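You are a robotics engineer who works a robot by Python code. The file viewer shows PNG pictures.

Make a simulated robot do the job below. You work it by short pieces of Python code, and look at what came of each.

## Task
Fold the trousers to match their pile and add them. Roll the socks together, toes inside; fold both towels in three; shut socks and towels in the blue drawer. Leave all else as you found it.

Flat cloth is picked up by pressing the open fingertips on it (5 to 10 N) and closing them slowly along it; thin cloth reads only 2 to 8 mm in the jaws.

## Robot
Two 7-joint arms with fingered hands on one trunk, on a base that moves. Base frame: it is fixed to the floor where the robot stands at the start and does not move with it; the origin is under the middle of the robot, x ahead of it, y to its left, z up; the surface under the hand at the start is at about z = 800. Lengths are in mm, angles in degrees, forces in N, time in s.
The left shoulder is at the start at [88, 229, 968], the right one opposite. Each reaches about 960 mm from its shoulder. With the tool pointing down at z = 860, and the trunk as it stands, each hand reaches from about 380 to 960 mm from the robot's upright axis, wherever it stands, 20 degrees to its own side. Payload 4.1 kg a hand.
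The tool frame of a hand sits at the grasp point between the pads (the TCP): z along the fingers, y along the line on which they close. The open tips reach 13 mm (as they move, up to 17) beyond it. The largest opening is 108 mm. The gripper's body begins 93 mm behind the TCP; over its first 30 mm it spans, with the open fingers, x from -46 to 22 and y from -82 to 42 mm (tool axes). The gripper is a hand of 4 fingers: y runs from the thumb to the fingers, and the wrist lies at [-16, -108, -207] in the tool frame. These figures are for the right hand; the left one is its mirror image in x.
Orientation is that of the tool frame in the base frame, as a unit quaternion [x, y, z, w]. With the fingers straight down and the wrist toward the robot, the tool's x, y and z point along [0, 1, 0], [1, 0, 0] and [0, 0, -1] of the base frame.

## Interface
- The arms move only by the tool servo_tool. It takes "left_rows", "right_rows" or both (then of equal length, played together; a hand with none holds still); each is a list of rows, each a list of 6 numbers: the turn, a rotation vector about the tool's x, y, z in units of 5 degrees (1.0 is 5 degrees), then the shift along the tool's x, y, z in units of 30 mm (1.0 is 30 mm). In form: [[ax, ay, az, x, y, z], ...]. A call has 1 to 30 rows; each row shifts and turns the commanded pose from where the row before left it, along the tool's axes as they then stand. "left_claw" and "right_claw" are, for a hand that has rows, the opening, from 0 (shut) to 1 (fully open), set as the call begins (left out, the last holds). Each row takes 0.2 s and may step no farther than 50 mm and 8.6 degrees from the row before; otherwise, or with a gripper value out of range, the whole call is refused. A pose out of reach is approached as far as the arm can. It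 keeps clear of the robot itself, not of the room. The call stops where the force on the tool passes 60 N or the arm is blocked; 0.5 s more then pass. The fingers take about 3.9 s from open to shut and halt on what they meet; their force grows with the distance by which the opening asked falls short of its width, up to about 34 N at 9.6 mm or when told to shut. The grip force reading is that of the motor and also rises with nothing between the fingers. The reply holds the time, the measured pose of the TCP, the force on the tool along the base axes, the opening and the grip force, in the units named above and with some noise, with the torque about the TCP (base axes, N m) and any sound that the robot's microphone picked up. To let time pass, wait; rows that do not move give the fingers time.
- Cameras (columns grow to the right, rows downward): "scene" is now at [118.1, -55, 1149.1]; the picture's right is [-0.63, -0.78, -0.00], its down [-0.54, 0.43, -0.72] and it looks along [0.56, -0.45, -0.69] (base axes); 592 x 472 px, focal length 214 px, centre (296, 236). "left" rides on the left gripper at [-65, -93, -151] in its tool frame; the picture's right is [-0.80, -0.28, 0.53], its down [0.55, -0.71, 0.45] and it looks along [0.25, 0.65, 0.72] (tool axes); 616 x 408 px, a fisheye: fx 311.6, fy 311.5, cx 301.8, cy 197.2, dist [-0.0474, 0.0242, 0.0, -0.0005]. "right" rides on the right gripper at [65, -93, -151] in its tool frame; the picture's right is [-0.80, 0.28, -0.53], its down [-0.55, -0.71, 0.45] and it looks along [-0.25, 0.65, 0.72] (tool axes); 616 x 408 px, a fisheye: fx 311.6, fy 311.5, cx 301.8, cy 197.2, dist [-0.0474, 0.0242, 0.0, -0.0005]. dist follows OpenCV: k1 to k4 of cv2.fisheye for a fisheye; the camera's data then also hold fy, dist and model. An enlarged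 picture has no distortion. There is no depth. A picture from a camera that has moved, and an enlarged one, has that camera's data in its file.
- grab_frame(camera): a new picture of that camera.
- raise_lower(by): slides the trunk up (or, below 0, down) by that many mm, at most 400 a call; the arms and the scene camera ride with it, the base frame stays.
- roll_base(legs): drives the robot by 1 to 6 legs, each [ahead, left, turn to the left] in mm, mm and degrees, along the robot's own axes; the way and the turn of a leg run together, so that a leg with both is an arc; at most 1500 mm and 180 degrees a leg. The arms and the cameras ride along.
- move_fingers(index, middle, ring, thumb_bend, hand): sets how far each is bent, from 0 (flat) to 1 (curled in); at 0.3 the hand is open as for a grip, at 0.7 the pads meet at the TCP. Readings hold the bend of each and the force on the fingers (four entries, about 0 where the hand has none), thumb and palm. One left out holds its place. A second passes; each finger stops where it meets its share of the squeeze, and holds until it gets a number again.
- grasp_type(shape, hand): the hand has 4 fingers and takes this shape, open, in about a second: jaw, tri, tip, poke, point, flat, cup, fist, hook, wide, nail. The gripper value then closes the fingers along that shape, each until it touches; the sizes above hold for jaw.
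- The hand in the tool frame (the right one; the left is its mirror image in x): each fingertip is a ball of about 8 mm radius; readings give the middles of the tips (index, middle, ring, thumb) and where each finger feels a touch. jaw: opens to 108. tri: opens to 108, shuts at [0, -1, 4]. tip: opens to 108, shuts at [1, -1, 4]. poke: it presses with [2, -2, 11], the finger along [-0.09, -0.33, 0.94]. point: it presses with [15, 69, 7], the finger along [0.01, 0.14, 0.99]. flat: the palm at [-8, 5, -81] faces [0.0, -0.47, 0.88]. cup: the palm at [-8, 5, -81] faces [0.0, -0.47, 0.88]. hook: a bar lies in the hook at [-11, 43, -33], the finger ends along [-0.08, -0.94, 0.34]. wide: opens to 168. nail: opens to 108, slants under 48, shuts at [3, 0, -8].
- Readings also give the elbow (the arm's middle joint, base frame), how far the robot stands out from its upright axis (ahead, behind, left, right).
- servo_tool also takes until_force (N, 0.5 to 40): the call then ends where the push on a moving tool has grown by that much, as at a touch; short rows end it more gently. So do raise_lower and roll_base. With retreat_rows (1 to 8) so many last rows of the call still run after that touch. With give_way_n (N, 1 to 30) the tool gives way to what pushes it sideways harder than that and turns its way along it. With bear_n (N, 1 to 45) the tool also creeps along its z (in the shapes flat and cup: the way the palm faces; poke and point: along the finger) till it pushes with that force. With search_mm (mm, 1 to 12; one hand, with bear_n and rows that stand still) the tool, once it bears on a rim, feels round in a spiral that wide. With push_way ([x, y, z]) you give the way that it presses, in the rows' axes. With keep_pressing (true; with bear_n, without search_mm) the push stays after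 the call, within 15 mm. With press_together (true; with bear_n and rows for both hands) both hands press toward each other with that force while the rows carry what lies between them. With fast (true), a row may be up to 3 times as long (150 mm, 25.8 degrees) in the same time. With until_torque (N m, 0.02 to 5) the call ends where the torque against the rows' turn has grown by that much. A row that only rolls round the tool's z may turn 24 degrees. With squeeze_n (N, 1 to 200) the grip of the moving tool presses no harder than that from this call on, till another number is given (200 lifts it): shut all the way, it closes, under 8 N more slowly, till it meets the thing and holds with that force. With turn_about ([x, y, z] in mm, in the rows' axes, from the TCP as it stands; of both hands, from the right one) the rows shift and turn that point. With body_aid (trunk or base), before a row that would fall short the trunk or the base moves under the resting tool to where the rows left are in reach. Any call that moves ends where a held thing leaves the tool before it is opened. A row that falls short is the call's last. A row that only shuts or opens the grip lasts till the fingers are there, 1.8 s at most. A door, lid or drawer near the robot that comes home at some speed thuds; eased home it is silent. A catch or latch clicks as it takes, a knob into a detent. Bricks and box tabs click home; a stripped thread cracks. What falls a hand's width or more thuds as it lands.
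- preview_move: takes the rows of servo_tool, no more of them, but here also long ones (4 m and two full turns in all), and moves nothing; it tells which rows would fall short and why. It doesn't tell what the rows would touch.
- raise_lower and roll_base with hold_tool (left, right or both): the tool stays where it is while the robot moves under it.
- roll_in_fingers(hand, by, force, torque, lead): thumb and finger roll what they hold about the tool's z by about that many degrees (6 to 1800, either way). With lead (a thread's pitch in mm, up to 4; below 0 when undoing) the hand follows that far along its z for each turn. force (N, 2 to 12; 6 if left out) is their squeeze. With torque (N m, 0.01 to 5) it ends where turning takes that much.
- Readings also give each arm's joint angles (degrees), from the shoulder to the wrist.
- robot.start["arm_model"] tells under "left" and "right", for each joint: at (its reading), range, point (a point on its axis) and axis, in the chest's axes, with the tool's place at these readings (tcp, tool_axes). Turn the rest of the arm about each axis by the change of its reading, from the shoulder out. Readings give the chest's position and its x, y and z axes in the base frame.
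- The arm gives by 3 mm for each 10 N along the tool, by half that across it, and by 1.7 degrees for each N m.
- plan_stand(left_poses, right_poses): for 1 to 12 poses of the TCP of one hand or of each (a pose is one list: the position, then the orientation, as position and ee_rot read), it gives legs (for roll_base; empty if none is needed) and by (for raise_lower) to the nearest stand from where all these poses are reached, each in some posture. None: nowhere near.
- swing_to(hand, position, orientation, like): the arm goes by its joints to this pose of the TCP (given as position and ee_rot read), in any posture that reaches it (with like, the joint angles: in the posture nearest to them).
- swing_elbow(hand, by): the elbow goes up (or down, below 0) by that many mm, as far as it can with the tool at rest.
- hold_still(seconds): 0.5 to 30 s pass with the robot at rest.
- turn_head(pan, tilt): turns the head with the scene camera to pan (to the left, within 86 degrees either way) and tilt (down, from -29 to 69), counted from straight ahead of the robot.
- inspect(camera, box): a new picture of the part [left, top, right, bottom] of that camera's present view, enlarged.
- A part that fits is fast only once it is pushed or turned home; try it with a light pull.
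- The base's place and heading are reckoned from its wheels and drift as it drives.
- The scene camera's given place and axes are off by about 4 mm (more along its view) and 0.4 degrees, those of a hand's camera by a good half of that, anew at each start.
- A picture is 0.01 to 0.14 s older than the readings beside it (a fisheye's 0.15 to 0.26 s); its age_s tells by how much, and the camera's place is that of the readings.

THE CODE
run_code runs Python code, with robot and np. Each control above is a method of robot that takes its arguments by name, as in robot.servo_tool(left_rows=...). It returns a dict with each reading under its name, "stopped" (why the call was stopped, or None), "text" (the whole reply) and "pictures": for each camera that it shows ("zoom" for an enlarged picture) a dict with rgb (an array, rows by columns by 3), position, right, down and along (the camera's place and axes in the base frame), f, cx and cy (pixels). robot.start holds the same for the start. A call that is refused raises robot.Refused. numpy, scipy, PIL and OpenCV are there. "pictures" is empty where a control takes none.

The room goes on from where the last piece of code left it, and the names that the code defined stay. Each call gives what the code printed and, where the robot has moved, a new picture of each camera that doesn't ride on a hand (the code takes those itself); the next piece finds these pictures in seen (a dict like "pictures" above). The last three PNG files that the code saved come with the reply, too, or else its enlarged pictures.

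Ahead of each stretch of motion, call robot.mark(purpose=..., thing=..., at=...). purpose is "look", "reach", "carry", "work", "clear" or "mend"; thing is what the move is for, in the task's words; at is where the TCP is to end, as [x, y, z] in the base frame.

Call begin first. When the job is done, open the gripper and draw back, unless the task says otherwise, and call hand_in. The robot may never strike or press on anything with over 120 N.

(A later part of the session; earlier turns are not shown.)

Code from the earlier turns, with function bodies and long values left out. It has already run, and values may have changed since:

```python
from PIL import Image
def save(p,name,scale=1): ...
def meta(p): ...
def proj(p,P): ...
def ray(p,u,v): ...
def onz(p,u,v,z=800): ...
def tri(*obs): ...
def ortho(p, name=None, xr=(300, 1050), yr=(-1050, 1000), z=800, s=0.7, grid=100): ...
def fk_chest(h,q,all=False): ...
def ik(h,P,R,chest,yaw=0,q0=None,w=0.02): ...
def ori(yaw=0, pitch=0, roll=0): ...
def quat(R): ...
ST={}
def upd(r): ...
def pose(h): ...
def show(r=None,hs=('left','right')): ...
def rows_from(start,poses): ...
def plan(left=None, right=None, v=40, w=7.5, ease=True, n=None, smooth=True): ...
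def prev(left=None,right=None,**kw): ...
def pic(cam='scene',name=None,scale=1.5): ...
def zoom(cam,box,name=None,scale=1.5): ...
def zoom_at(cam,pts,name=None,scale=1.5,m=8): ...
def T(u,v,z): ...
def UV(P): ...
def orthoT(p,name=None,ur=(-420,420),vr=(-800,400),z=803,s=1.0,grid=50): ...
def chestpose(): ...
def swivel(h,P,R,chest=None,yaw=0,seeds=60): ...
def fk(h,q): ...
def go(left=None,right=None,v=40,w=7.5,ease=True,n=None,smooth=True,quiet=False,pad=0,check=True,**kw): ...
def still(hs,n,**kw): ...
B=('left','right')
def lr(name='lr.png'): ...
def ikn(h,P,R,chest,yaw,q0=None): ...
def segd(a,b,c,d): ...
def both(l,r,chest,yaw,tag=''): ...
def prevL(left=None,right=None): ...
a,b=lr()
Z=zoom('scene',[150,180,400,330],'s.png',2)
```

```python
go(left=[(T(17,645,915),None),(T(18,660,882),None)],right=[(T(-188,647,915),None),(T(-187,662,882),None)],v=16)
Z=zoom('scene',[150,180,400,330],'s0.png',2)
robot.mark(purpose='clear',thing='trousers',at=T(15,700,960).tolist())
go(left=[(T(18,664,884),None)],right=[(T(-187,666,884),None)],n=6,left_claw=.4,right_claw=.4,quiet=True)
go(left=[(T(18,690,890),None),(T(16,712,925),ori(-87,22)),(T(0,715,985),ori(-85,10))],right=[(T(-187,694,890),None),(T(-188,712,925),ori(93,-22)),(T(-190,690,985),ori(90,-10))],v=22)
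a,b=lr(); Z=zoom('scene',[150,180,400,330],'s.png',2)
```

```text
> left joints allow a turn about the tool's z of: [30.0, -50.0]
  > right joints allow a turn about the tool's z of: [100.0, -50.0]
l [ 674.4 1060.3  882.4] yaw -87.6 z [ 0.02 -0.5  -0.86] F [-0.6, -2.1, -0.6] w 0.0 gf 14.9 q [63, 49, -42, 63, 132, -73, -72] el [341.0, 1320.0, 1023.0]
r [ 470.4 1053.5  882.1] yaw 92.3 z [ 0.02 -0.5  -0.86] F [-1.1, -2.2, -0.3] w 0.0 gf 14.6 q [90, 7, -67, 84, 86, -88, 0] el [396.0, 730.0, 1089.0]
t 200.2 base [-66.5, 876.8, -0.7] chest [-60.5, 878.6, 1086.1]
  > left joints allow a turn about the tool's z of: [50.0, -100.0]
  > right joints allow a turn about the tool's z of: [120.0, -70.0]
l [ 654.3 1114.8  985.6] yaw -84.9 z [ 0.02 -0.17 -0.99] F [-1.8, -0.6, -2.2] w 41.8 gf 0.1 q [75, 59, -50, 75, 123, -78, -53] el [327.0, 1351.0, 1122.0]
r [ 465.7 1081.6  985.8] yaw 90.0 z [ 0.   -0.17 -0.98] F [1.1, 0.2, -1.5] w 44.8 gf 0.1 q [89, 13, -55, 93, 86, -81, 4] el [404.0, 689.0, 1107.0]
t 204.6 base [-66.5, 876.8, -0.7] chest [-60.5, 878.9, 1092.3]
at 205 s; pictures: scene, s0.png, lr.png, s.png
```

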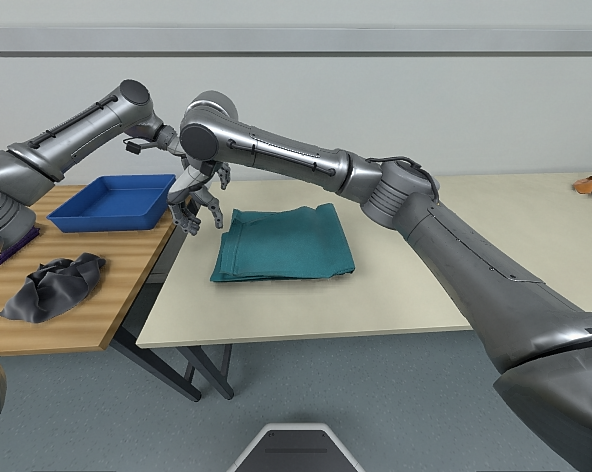

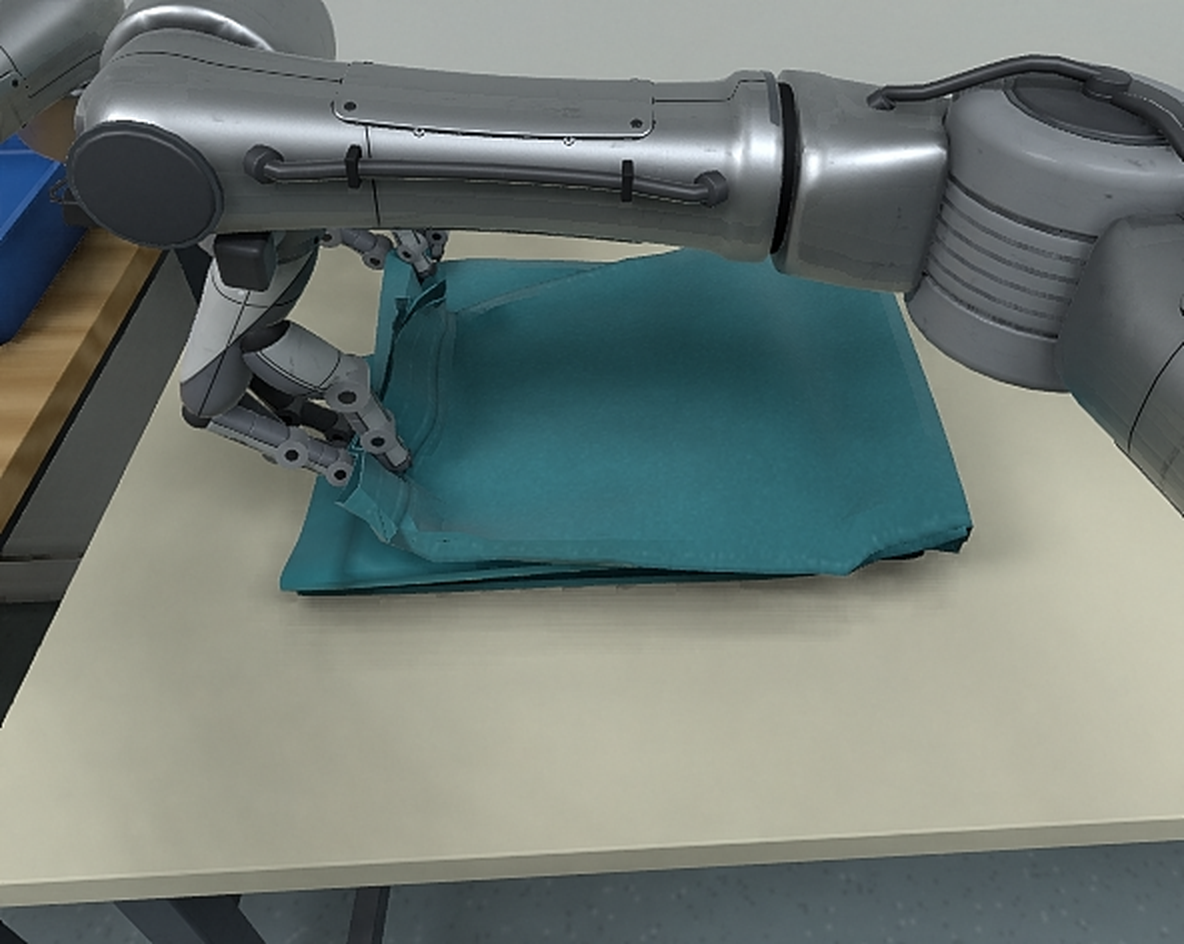

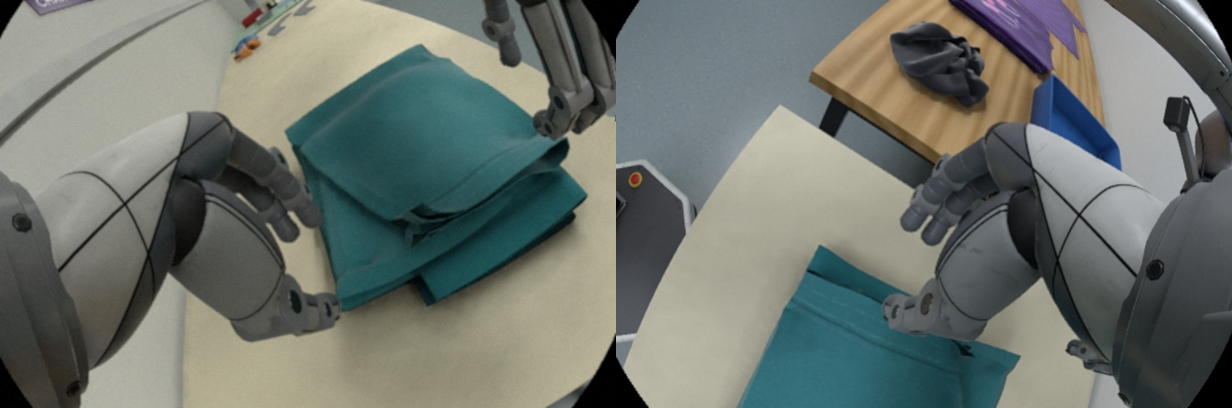

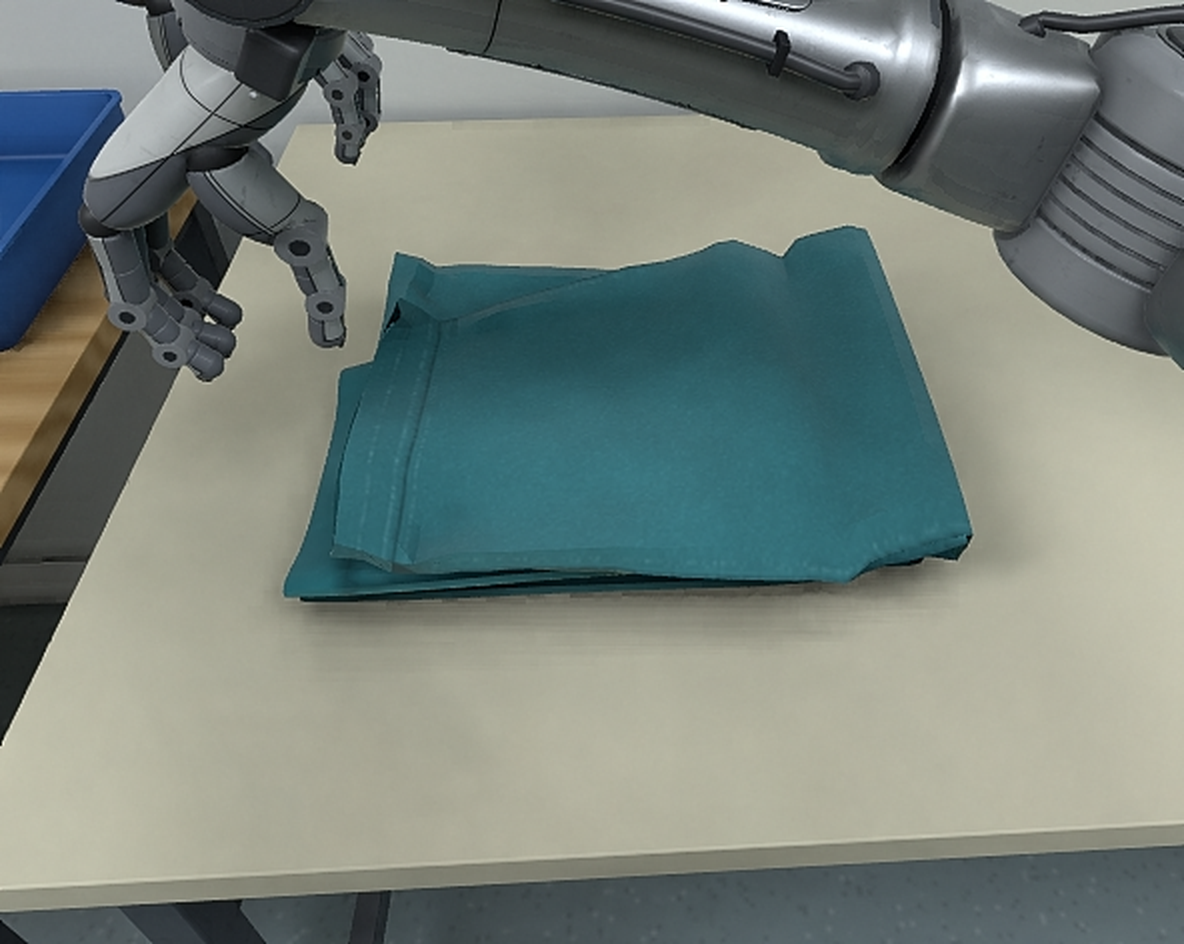

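```python
Zpile=Z
robot.mark(purpose='reach',thing='socks',at=[730,-470,815])
c=np.array(ST['chest position']); c[2]=0
go(left=[(c+[640,300,1000],ori(-65))],right=[(c+[590,-60,1000],ori(70)),(c+[580,-330,1000],ori(42))][1:],v=48)
show(robot.roll_base(legs=[[45,-750,0],[45,-745,0]]))
S=pic('scene','s.png',2); a,b=lr()
```

```text
> left joints allow a turn about the tool's z of: [140.0, -220.0]
  > right joints allow a turn about the tool's z of: [190.0, -180.0]
l [ 579.3 1178.3 1000.2] yaw -65.0 z [ 0. -0. -1.] F [-0.8, -2.0, -1.6] w 41.8 gf 0.0 q [72, 78, -54, 101, 114, -67, -25] el [236.0, 1429.0, 1158.0]
r [518.6 548.7 999.3] yaw 41.8 z [-0.  0. -1.] F [-1.5, 0.5, -0.4] w 44.8 gf 0.1 q [48, 80, -26, 120, 93, -71, 8] el [171.0, 287.0, 1097.0]
t 208.4 base [-66.5, 876.8, -0.7] chest [-61.9, 876.7, 1092.4]
l [ 655.9 -314.1 1000.3] yaw -65.0 z [ 0. -0. -1.] F [-1.6, -2.0, -1.8] w 41.8 gf 0.0 q [72, 78, -54, 101, 114, -67, -25] el [313.0, -62.0, 1157.9]
r [ 594.2 -943.4  999.4] yaw 41.8 z [-0.  0. -1.] F [-0.1, -0.7, -1.6] w 44.8 gf 0.1 q [48, 80, -26, 120, 93, -71, 8] el [247.0, -1204.0, 1097.0]
t 216.5 base [11.9, -614.4, -0.7] chest [14.3, -614.6, 1092.4]
at 217 s; pictures: scene, s.png, lr.png
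```

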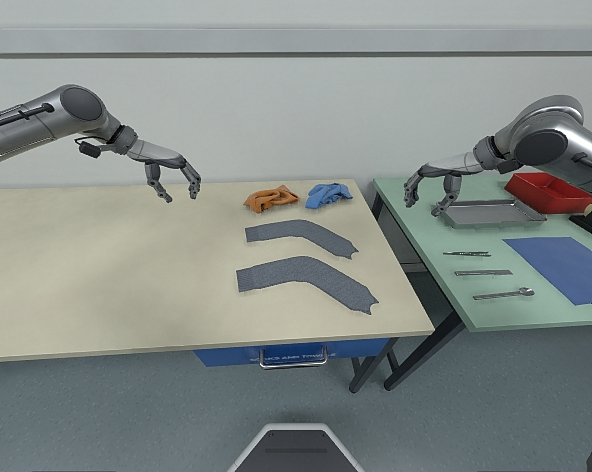

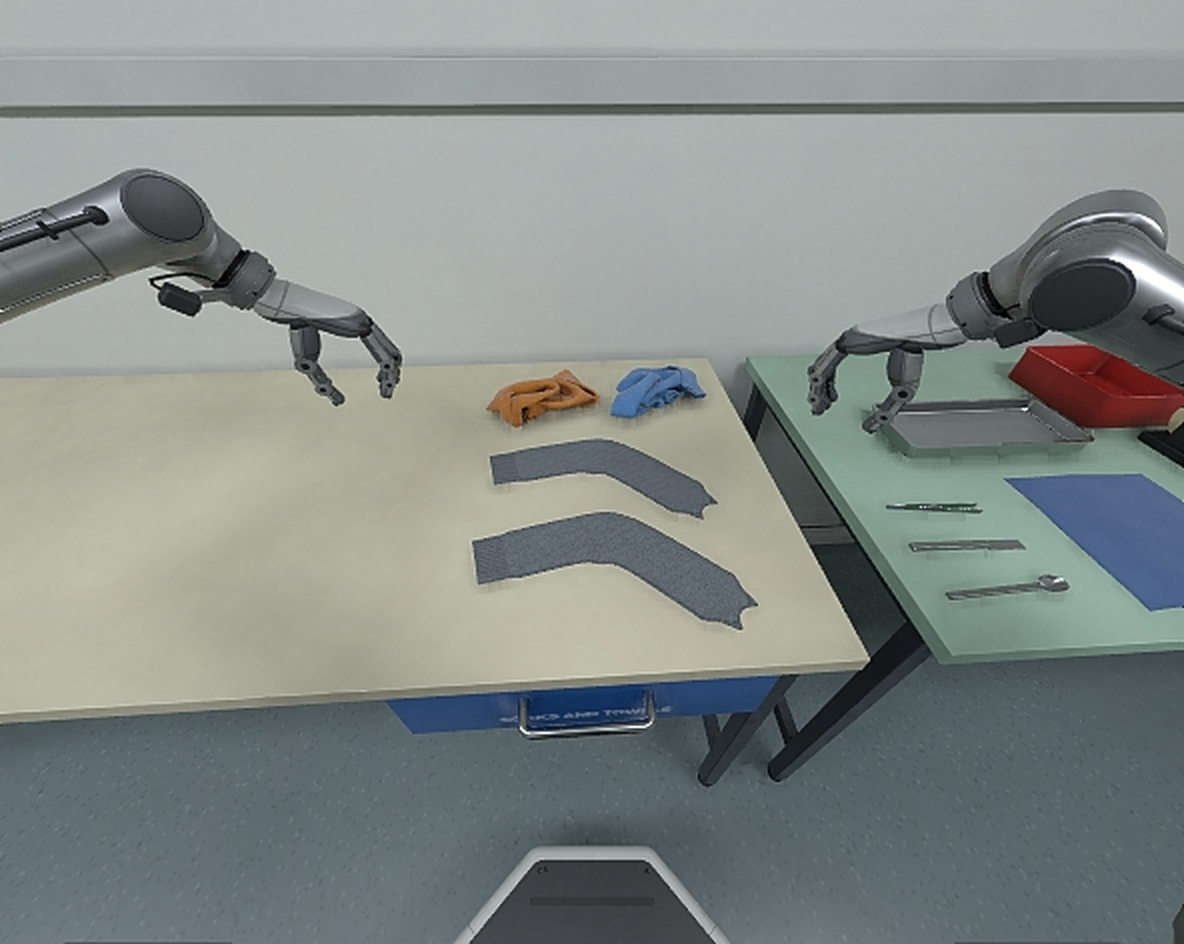

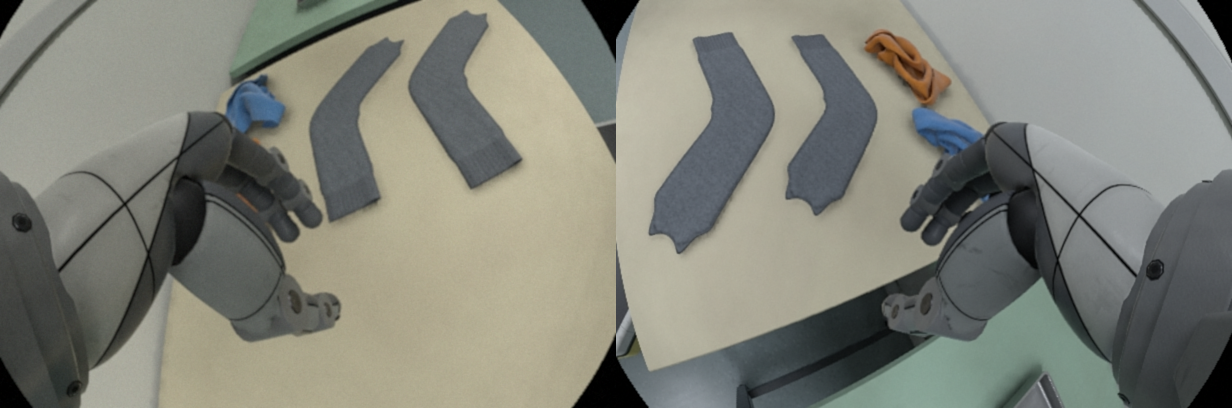

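```python
Z=zoom('scene',[220,170,400,330],'z.png',2)
kw=dict(xr=(380,1120),yr=(-950,-350),z=803,s=1.2,grid=50)
Image.fromarray(np.hstack([ortho(Z,None,**kw),ortho(b,None,**kw)])).save('o.png')
Zt0=zoom('scene',[235,175,360,220],'z1.png',2)
```

```text
at 217 s; pictures: z.png, o.png, z1.png
```

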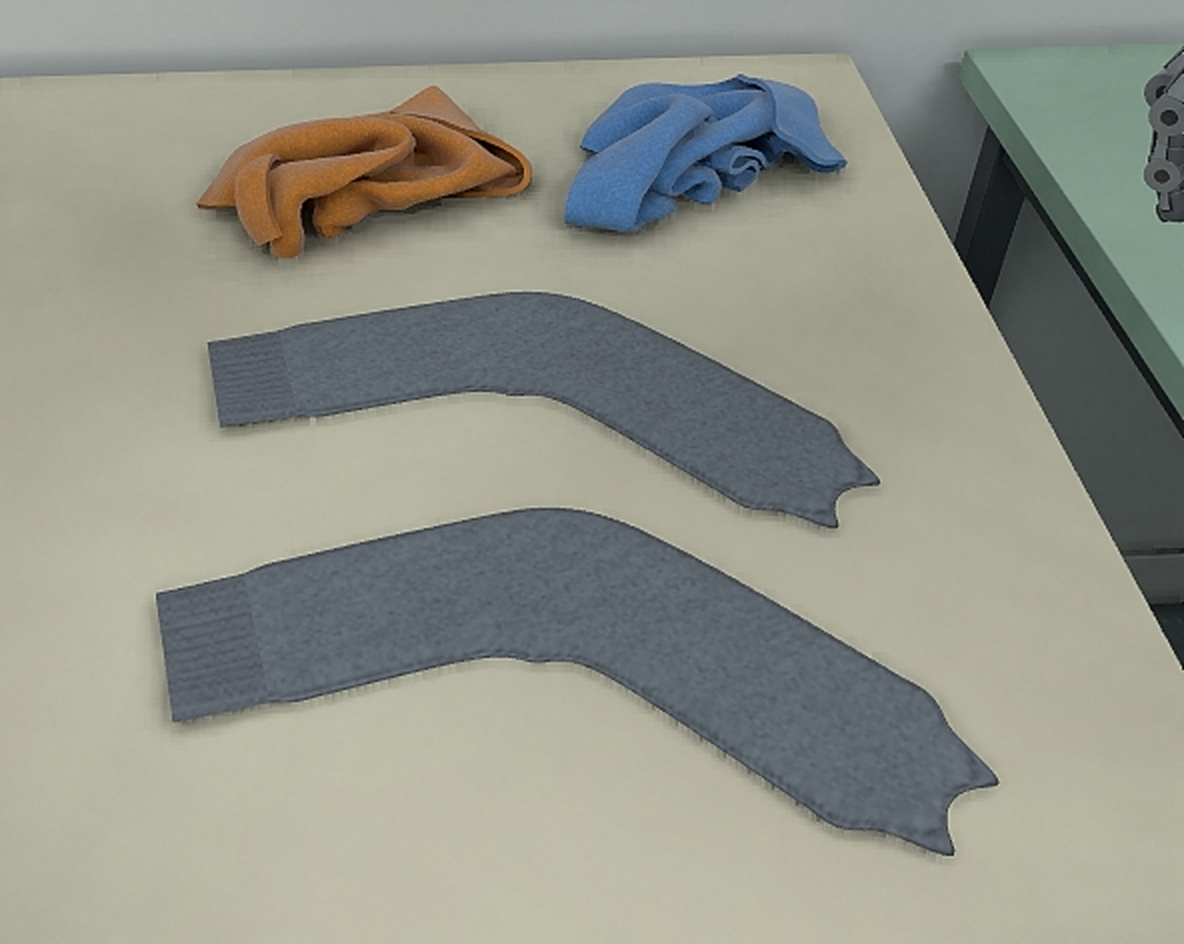

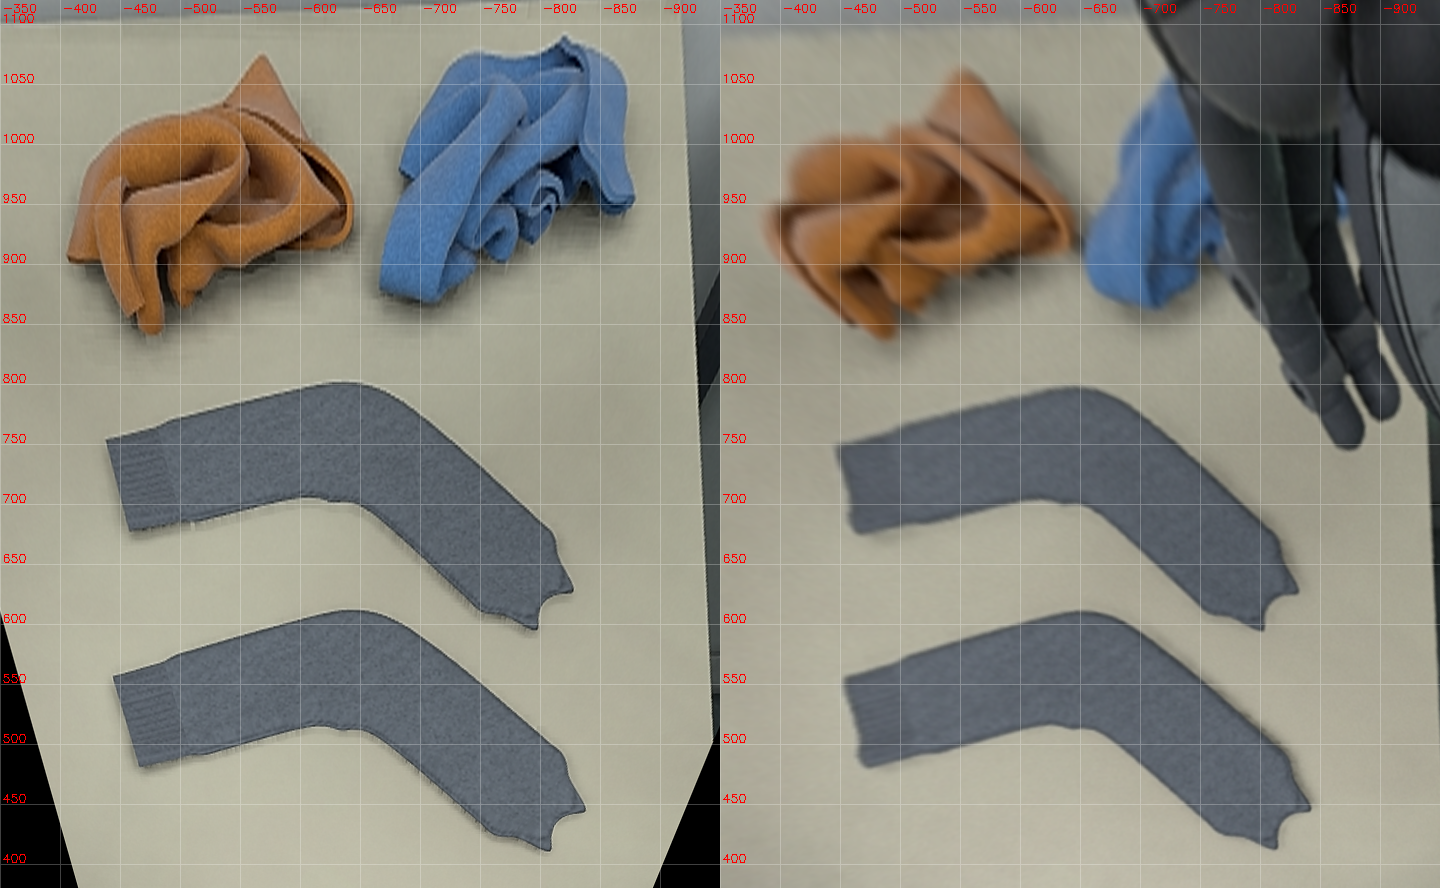

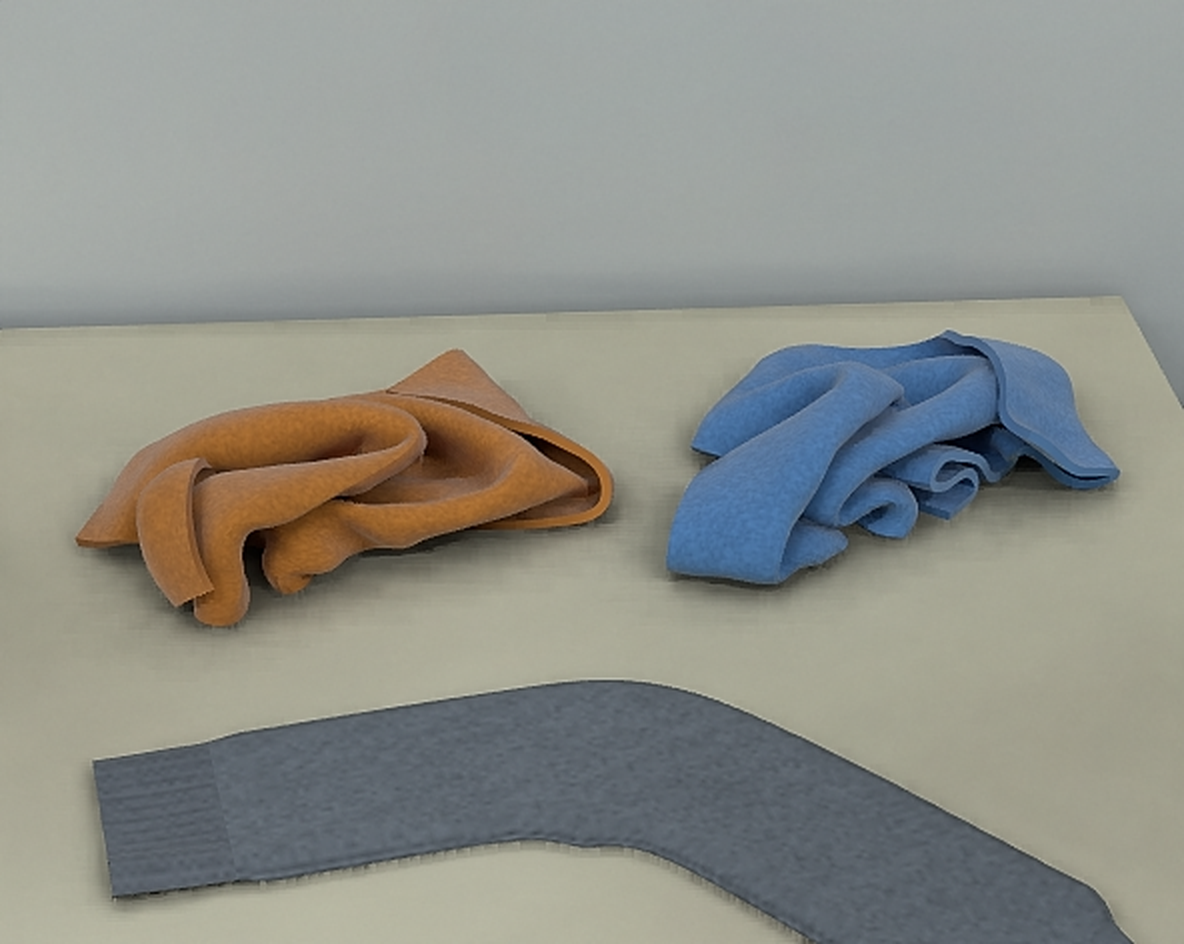

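```python
Rl=ori(-77,-1); Rr=ori(48,-1)
PL=np.array([720,-486,0.]); PR=np.array([646,-772,0.])
go(left=[(PL+[-10,25,890],Rl),(PL+[0,0,850],Rl),(PL+[0,0,821],Rl)],right=[(PR+[-10,-25,890],Rr),(PR+[0,0,850],Rr),(PR+[0,0,821],Rr)],v=35,left_claw=.38,right_claw=.38,quiet=True)
still(B,4,bear_n=5)
still(B,7,bear_n=5,left_claw=0,right_claw=0,squeeze_n=9)
a,b=lr()
```

```text
> left joints allow a turn about the tool's z of: [80.0, -190.0]
  > right joints allow a turn about the tool's z of: [140.0, -190.0]
l [ 720.1 -485.7  814.1] yaw -77.0 z [-0.    0.01 -1.  ] F [-1.6, -0.5, 7.0] w 41.8 gf 0.2 q [68, 49, -63, 88, 99, -58, -31] el [428.0, -180.0, 1044.0]
r [ 645.9 -772.   817.1] yaw 48.1 z [-0.01 -0.01 -1.  ] F [-0.2, 1.3, 1.1] w 42.4 gf 0.1 q [50, 52, -47, 114, 63, -66, 16] el [352.0, -1105.0, 963.0]
t 220.4 base [11.9, -614.3, -0.7] chest [13.9, -614.3, 1084.4]
    left finger forces [0.0, 0.1, 0.0, 0.1, 0.1, 0.1] tips [[-8.3, 28.2, 4.4], [10.0, 27.6, 3.8], [27.6, 29.2, 0.8], [1.8, -28.7, 3.3]]
    right finger forces [0.1, 0.1, 0.1, 0.1, 0.1, 0.0] tips [[7.8, 28.2, 3.6], [-10.6, 28.8, 3.5], [-27.0, 28.8, -0.5], [-1.6, -29.2, 2.3]]
  > left joints allow a turn about the tool's z of: [80.0, -190.0]
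  > right joints allow a turn about the tool's z of: [140.0, -190.0]
l [ 720.2 -485.4  815.2] yaw -77.0 z [ 0.    0.02 -1.  ] F [1.0, 0.2, 6.0] w 0.0 gf 8.6 q [68, 49, -63, 88, 99, -59, -31] el [428.0, -181.0, 1045.0]
r [ 645.2 -771.9  814.3] yaw 48.1 z [-0.01 -0.01 -1.  ] F [0.1, -0.5, 4.4] w 0.0 gf 9.2 q [49, 52, -47, 114, 63, -66, 16] el [351.0, -1105.0, 961.0]
t 225.5 base [11.9, -614.3, -0.7] chest [13.8, -614.3, 1084.4]
    left finger forces [0.0, 0.0, 0.0, 0.1, 0.0, 0.0] tips [[-9.9, 3.2, 3.2], [8.8, 5.7, 5.1], [27.9, -0.5, 0.7], [-1.0, -10.1, 5.3]]
    right finger forces [0.1, 0.0, 0.0, 0.0, 0.0, 0.0] tips [[9.3, 2.1, 3.5], [-10.2, 0.0, 3.6], [-26.9, -0.6, 1.2], [0.9, -6.6, 4.5]]
at 226 s; pictures: scene, lr.png
```

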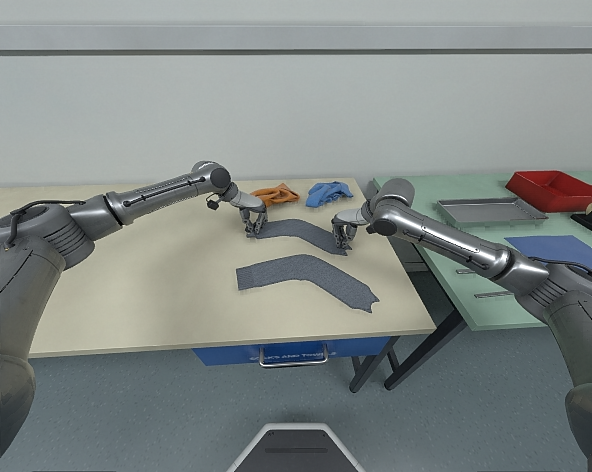

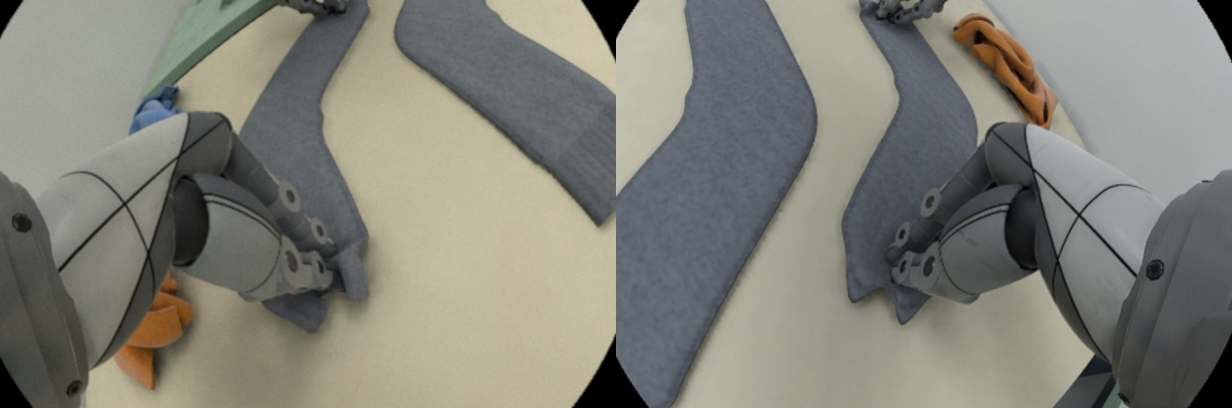

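```python
a=zoom('left',[240,180,400,340]);b=zoom('right',[200,180,360,340]);Image.fromarray(np.hstack([a['rgb'],b['rgb']])).save('z.png')
Z=zoom('scene',[220,170,400,330],'s.png',2); ortho(Z,'o.png',xr=(380,900),yr=(-950,-350),z=803,s=1.5,grid=50);
```

```text
at 226 s; pictures: z.png, s.png, o.png
```

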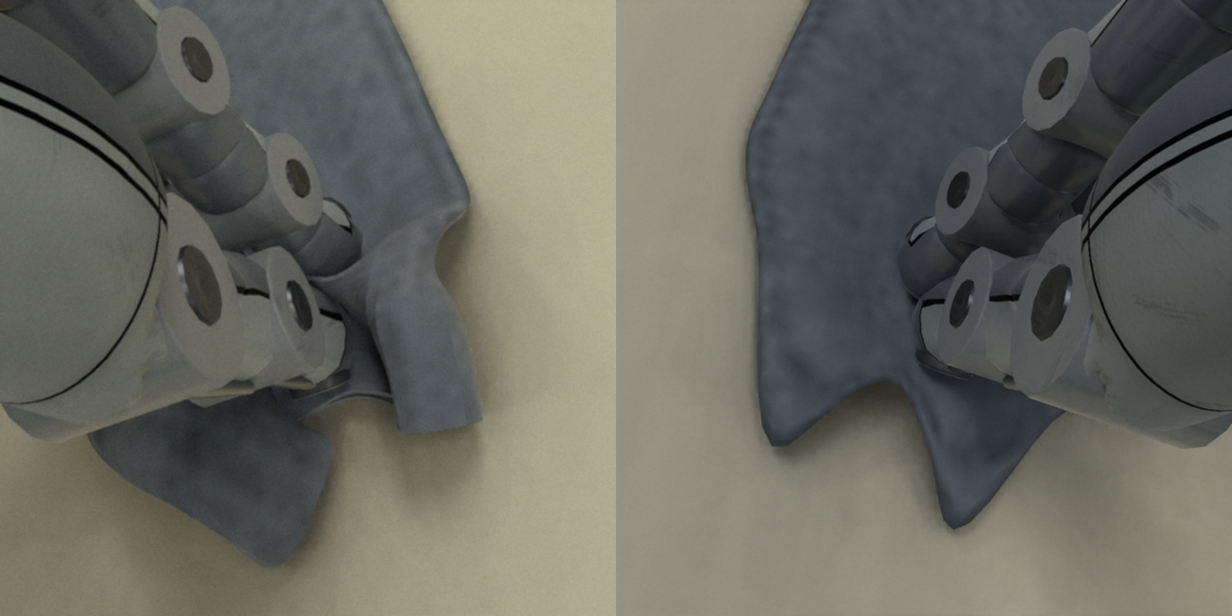

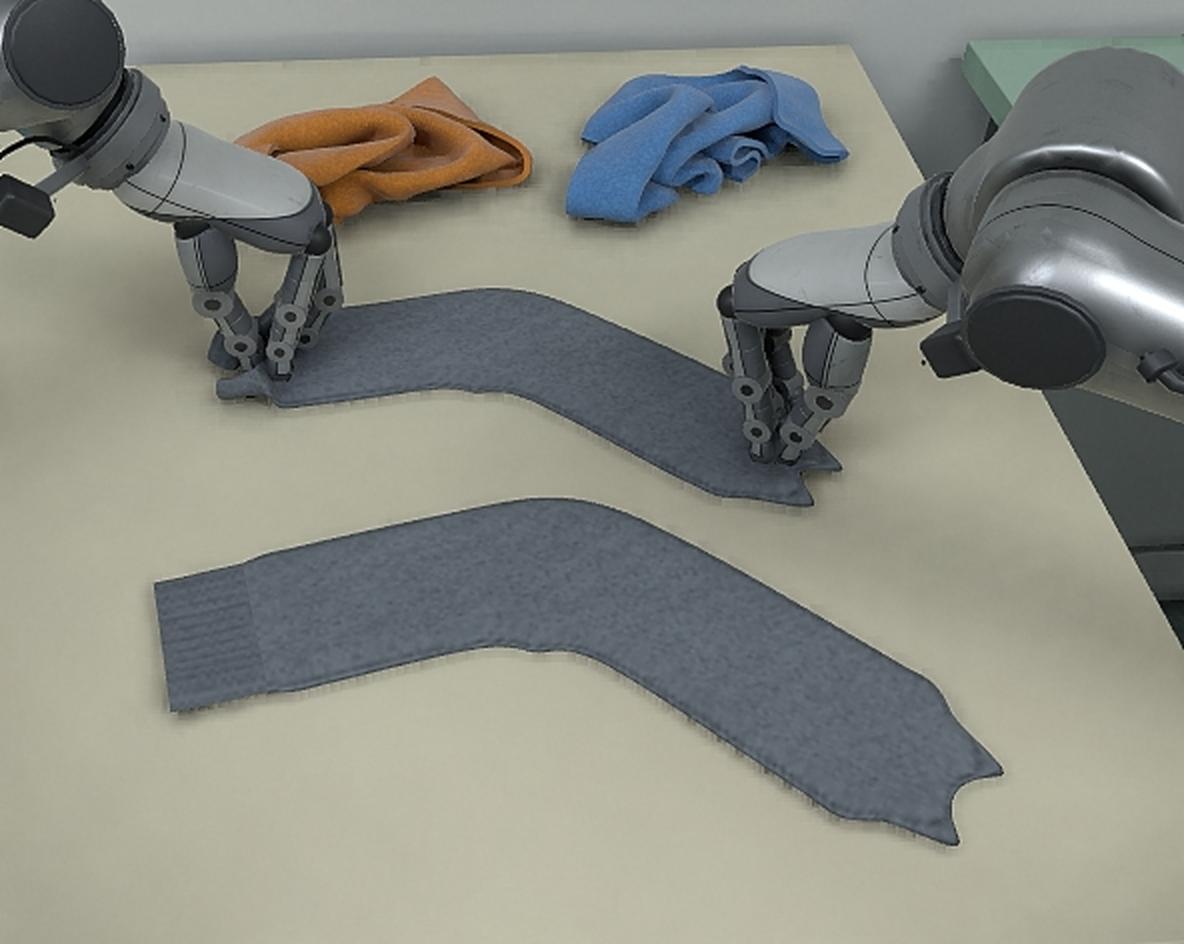

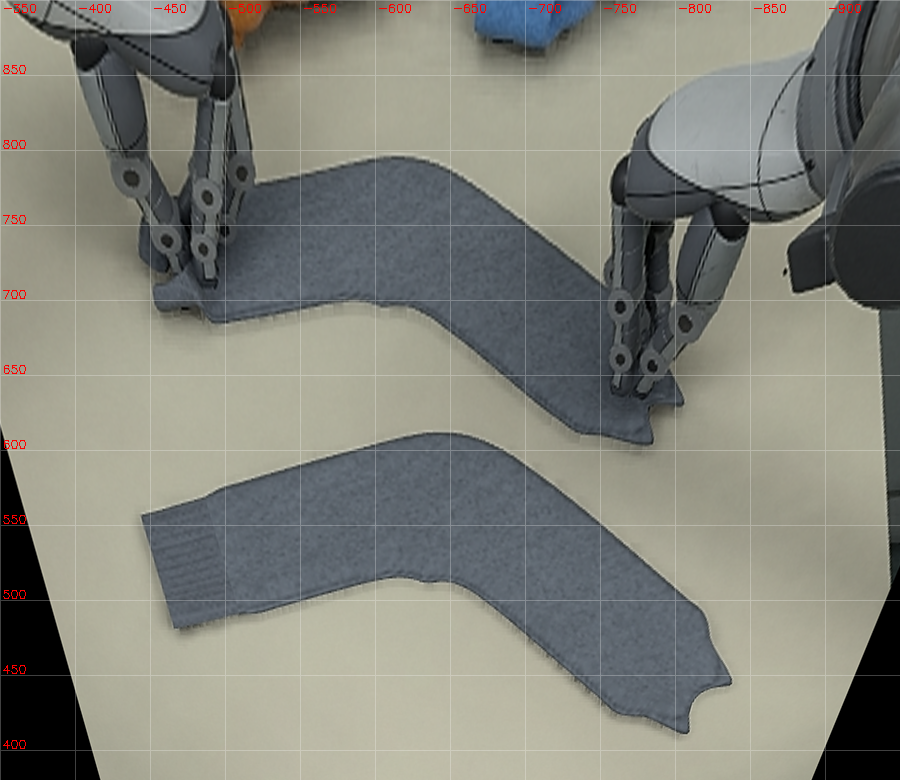

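```python
def press(hs,f=6,n=5,**kw):
    for i in range(4):
        r=robot.servo_tool(**{h+'_rows':[[0]*6]*(n if i==0 else 3) for h in hs},bear_n=f,**kw); upd(r)
        if all(ST[h+'_wrist_force'][2]>0.65*f for h in hs): break
    show(r,hs); return r
robot.mark(purpose='mend',thing='socks',at=[657,-752,814])
PR=np.array([657,-752,0.])
go(right=[([648,-768,826],None),(PR+[0,0,825],None),(PR+[0,0,818],None)],left=[([720,-488,822],None),([721,-496,828],None),([721,-498,828],None)],n=8,right_claw=.4,quiet=True)
press(['right'],6)
still(['right'],7,bear_n=6,right_claw=0,squeeze_n=9)
a=zoom('left',[240,180,400,340]);b=zoom('right',[200,180,360,340]);Image.fromarray(np.hstack([a['rgb'],b['rgb']])).save('z.png')
Z=zoom('scene',[220,170,400,330]); ortho(Z,'o.png',xr=(380,900),yr=(-950,-350),z=803,s=1.5,grid=50);
```

```text
> right joints allow a turn about the tool's z of: [140.0, -190.0]
r [ 658.2 -752.   816.2] yaw 48.1 z [-0.   -0.01 -1.  ] F [-1.4, -1.4, 5.5] w 42.2 gf 0.0 q [51, 49, -48, 112, 62, -66, 16] el [366.0, -1088.0, 959.0]
t 229.2 base [11.9, -614.3, -0.7] chest [14.6, -614.1, 1084.4]
  > right joints allow a turn about the tool's z of: [140.0, -190.0]
r [ 658.1 -752.1  815.7] yaw 47.9 z [-0.01 -0.01 -1.  ] F [-0.8, -1.3, 6.3] w 0.0 gf 9.5 q [51, 49, -48, 112, 62, -67, 16] el [366.0, -1087.0, 959.0]
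t 233.2 base [12.0, -614.3, -0.7] chest [14.5, -614.0, 1084.4]
    right finger forces [0.1, 0.1, 0.1, 0.0, 0.0, 0.0] tips [[9.2, 3.0, 4.9], [-9.4, 4.8, 3.5], [-27.1, 1.1, -1.0], [0.7, -8.2, 3.8]]
at 234 s; pictures: scene, z.png, o.png
```

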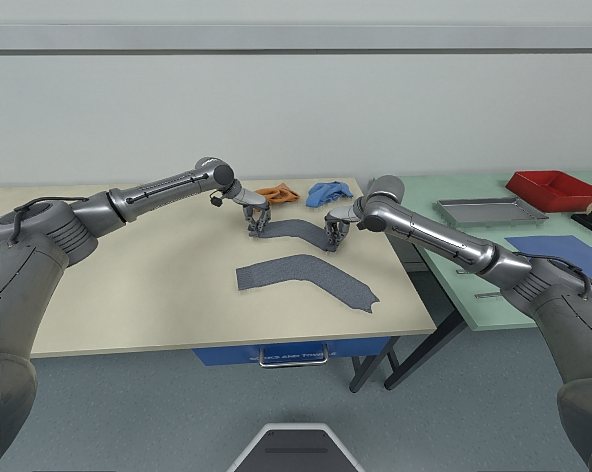

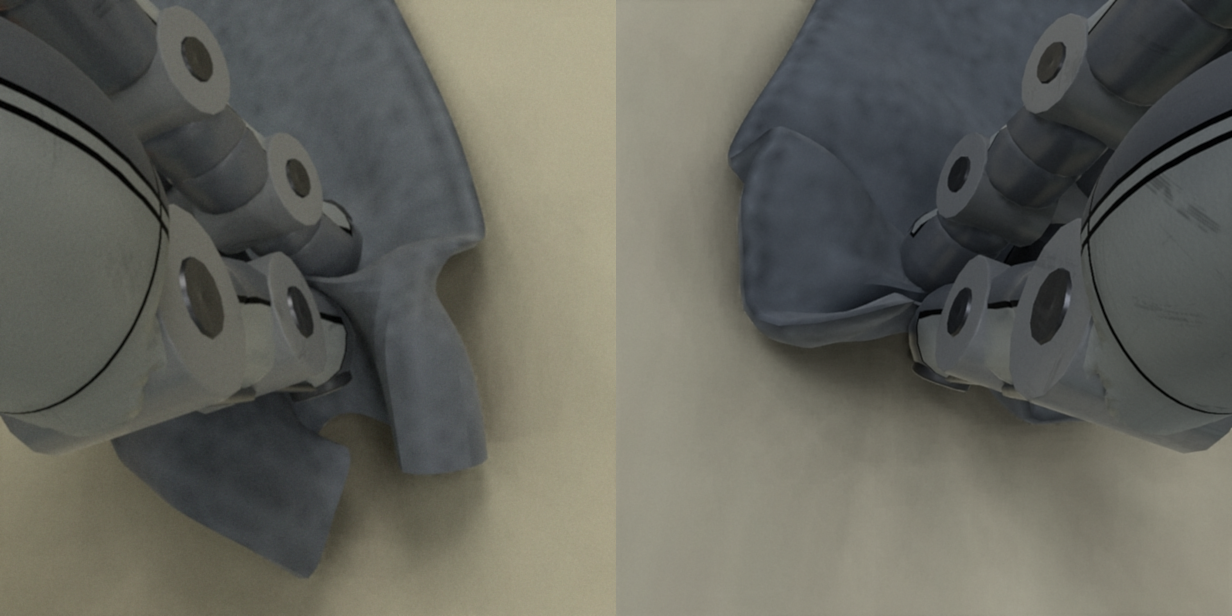

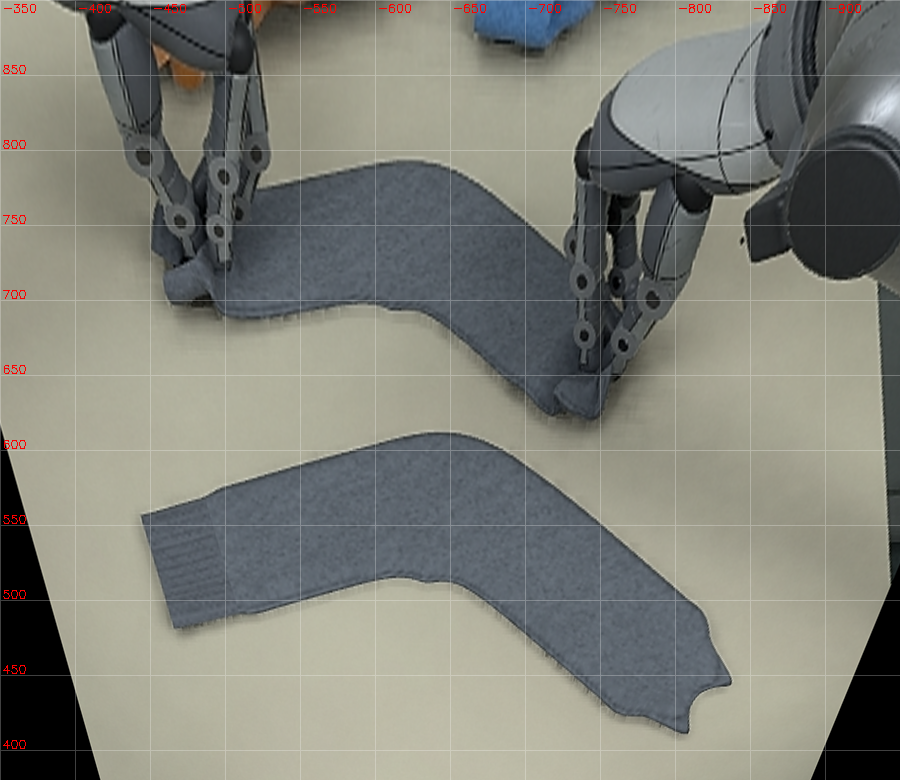

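```python
robot.mark(purpose='carry',thing='socks',at=[478,-772,820])
l0=np.array([721,-498,0.]); r0=np.array([658,-752,0.]); dl=np.array([-188,-17,0.]); dr=np.array([-180,-20,0.])
fr=[(.06,850),(.38,895),(.7,878),(.92,840),(1,824)]
go(left=[(l0+dl*f+[0,0,z],ori(-76,-1)) for f,z in fr],right=[(r0+dr*f+[0,0,z],ori(49,-1)) for f,z in fr],v=22)
Z=zoom('scene',[220,190,400,330],'s.png',2); ortho(Z,'o.png',xr=(380,900),yr=(-950,-350),z=805,s=1.5,grid=50);a,b=lr()
```

```text
> left joints allow a turn about the tool's z of: [190.0, -140.0]
  > right joints allow a turn about the tool's z of: [0.0, -230.0]
l [ 532.9 -515.   824.7] yaw -76.2 z [-0.    0.02 -1.  ] F [-1.1, -0.4, -0.4] w 0.0 gf 8.7 q [62, 63, -66, 130, 77, -51, 4] el [366.0, -103.0, 1053.0]
r [ 476.8 -772.   821.9] yaw 49.0 z [-0.02 -0.01 -1.  ] F [0.1, -0.1, 0.0] w 0.0 gf 9.2 q [26, 46, -28, 144, 54, -89, 22] el [258.0, -1106.0, 855.0]
t 237.3 base [12.0, -614.3, -0.7] chest [13.7, -614.0, 1085.3]
at 237 s; pictures: scene, s.png, o.png, lr.png
```

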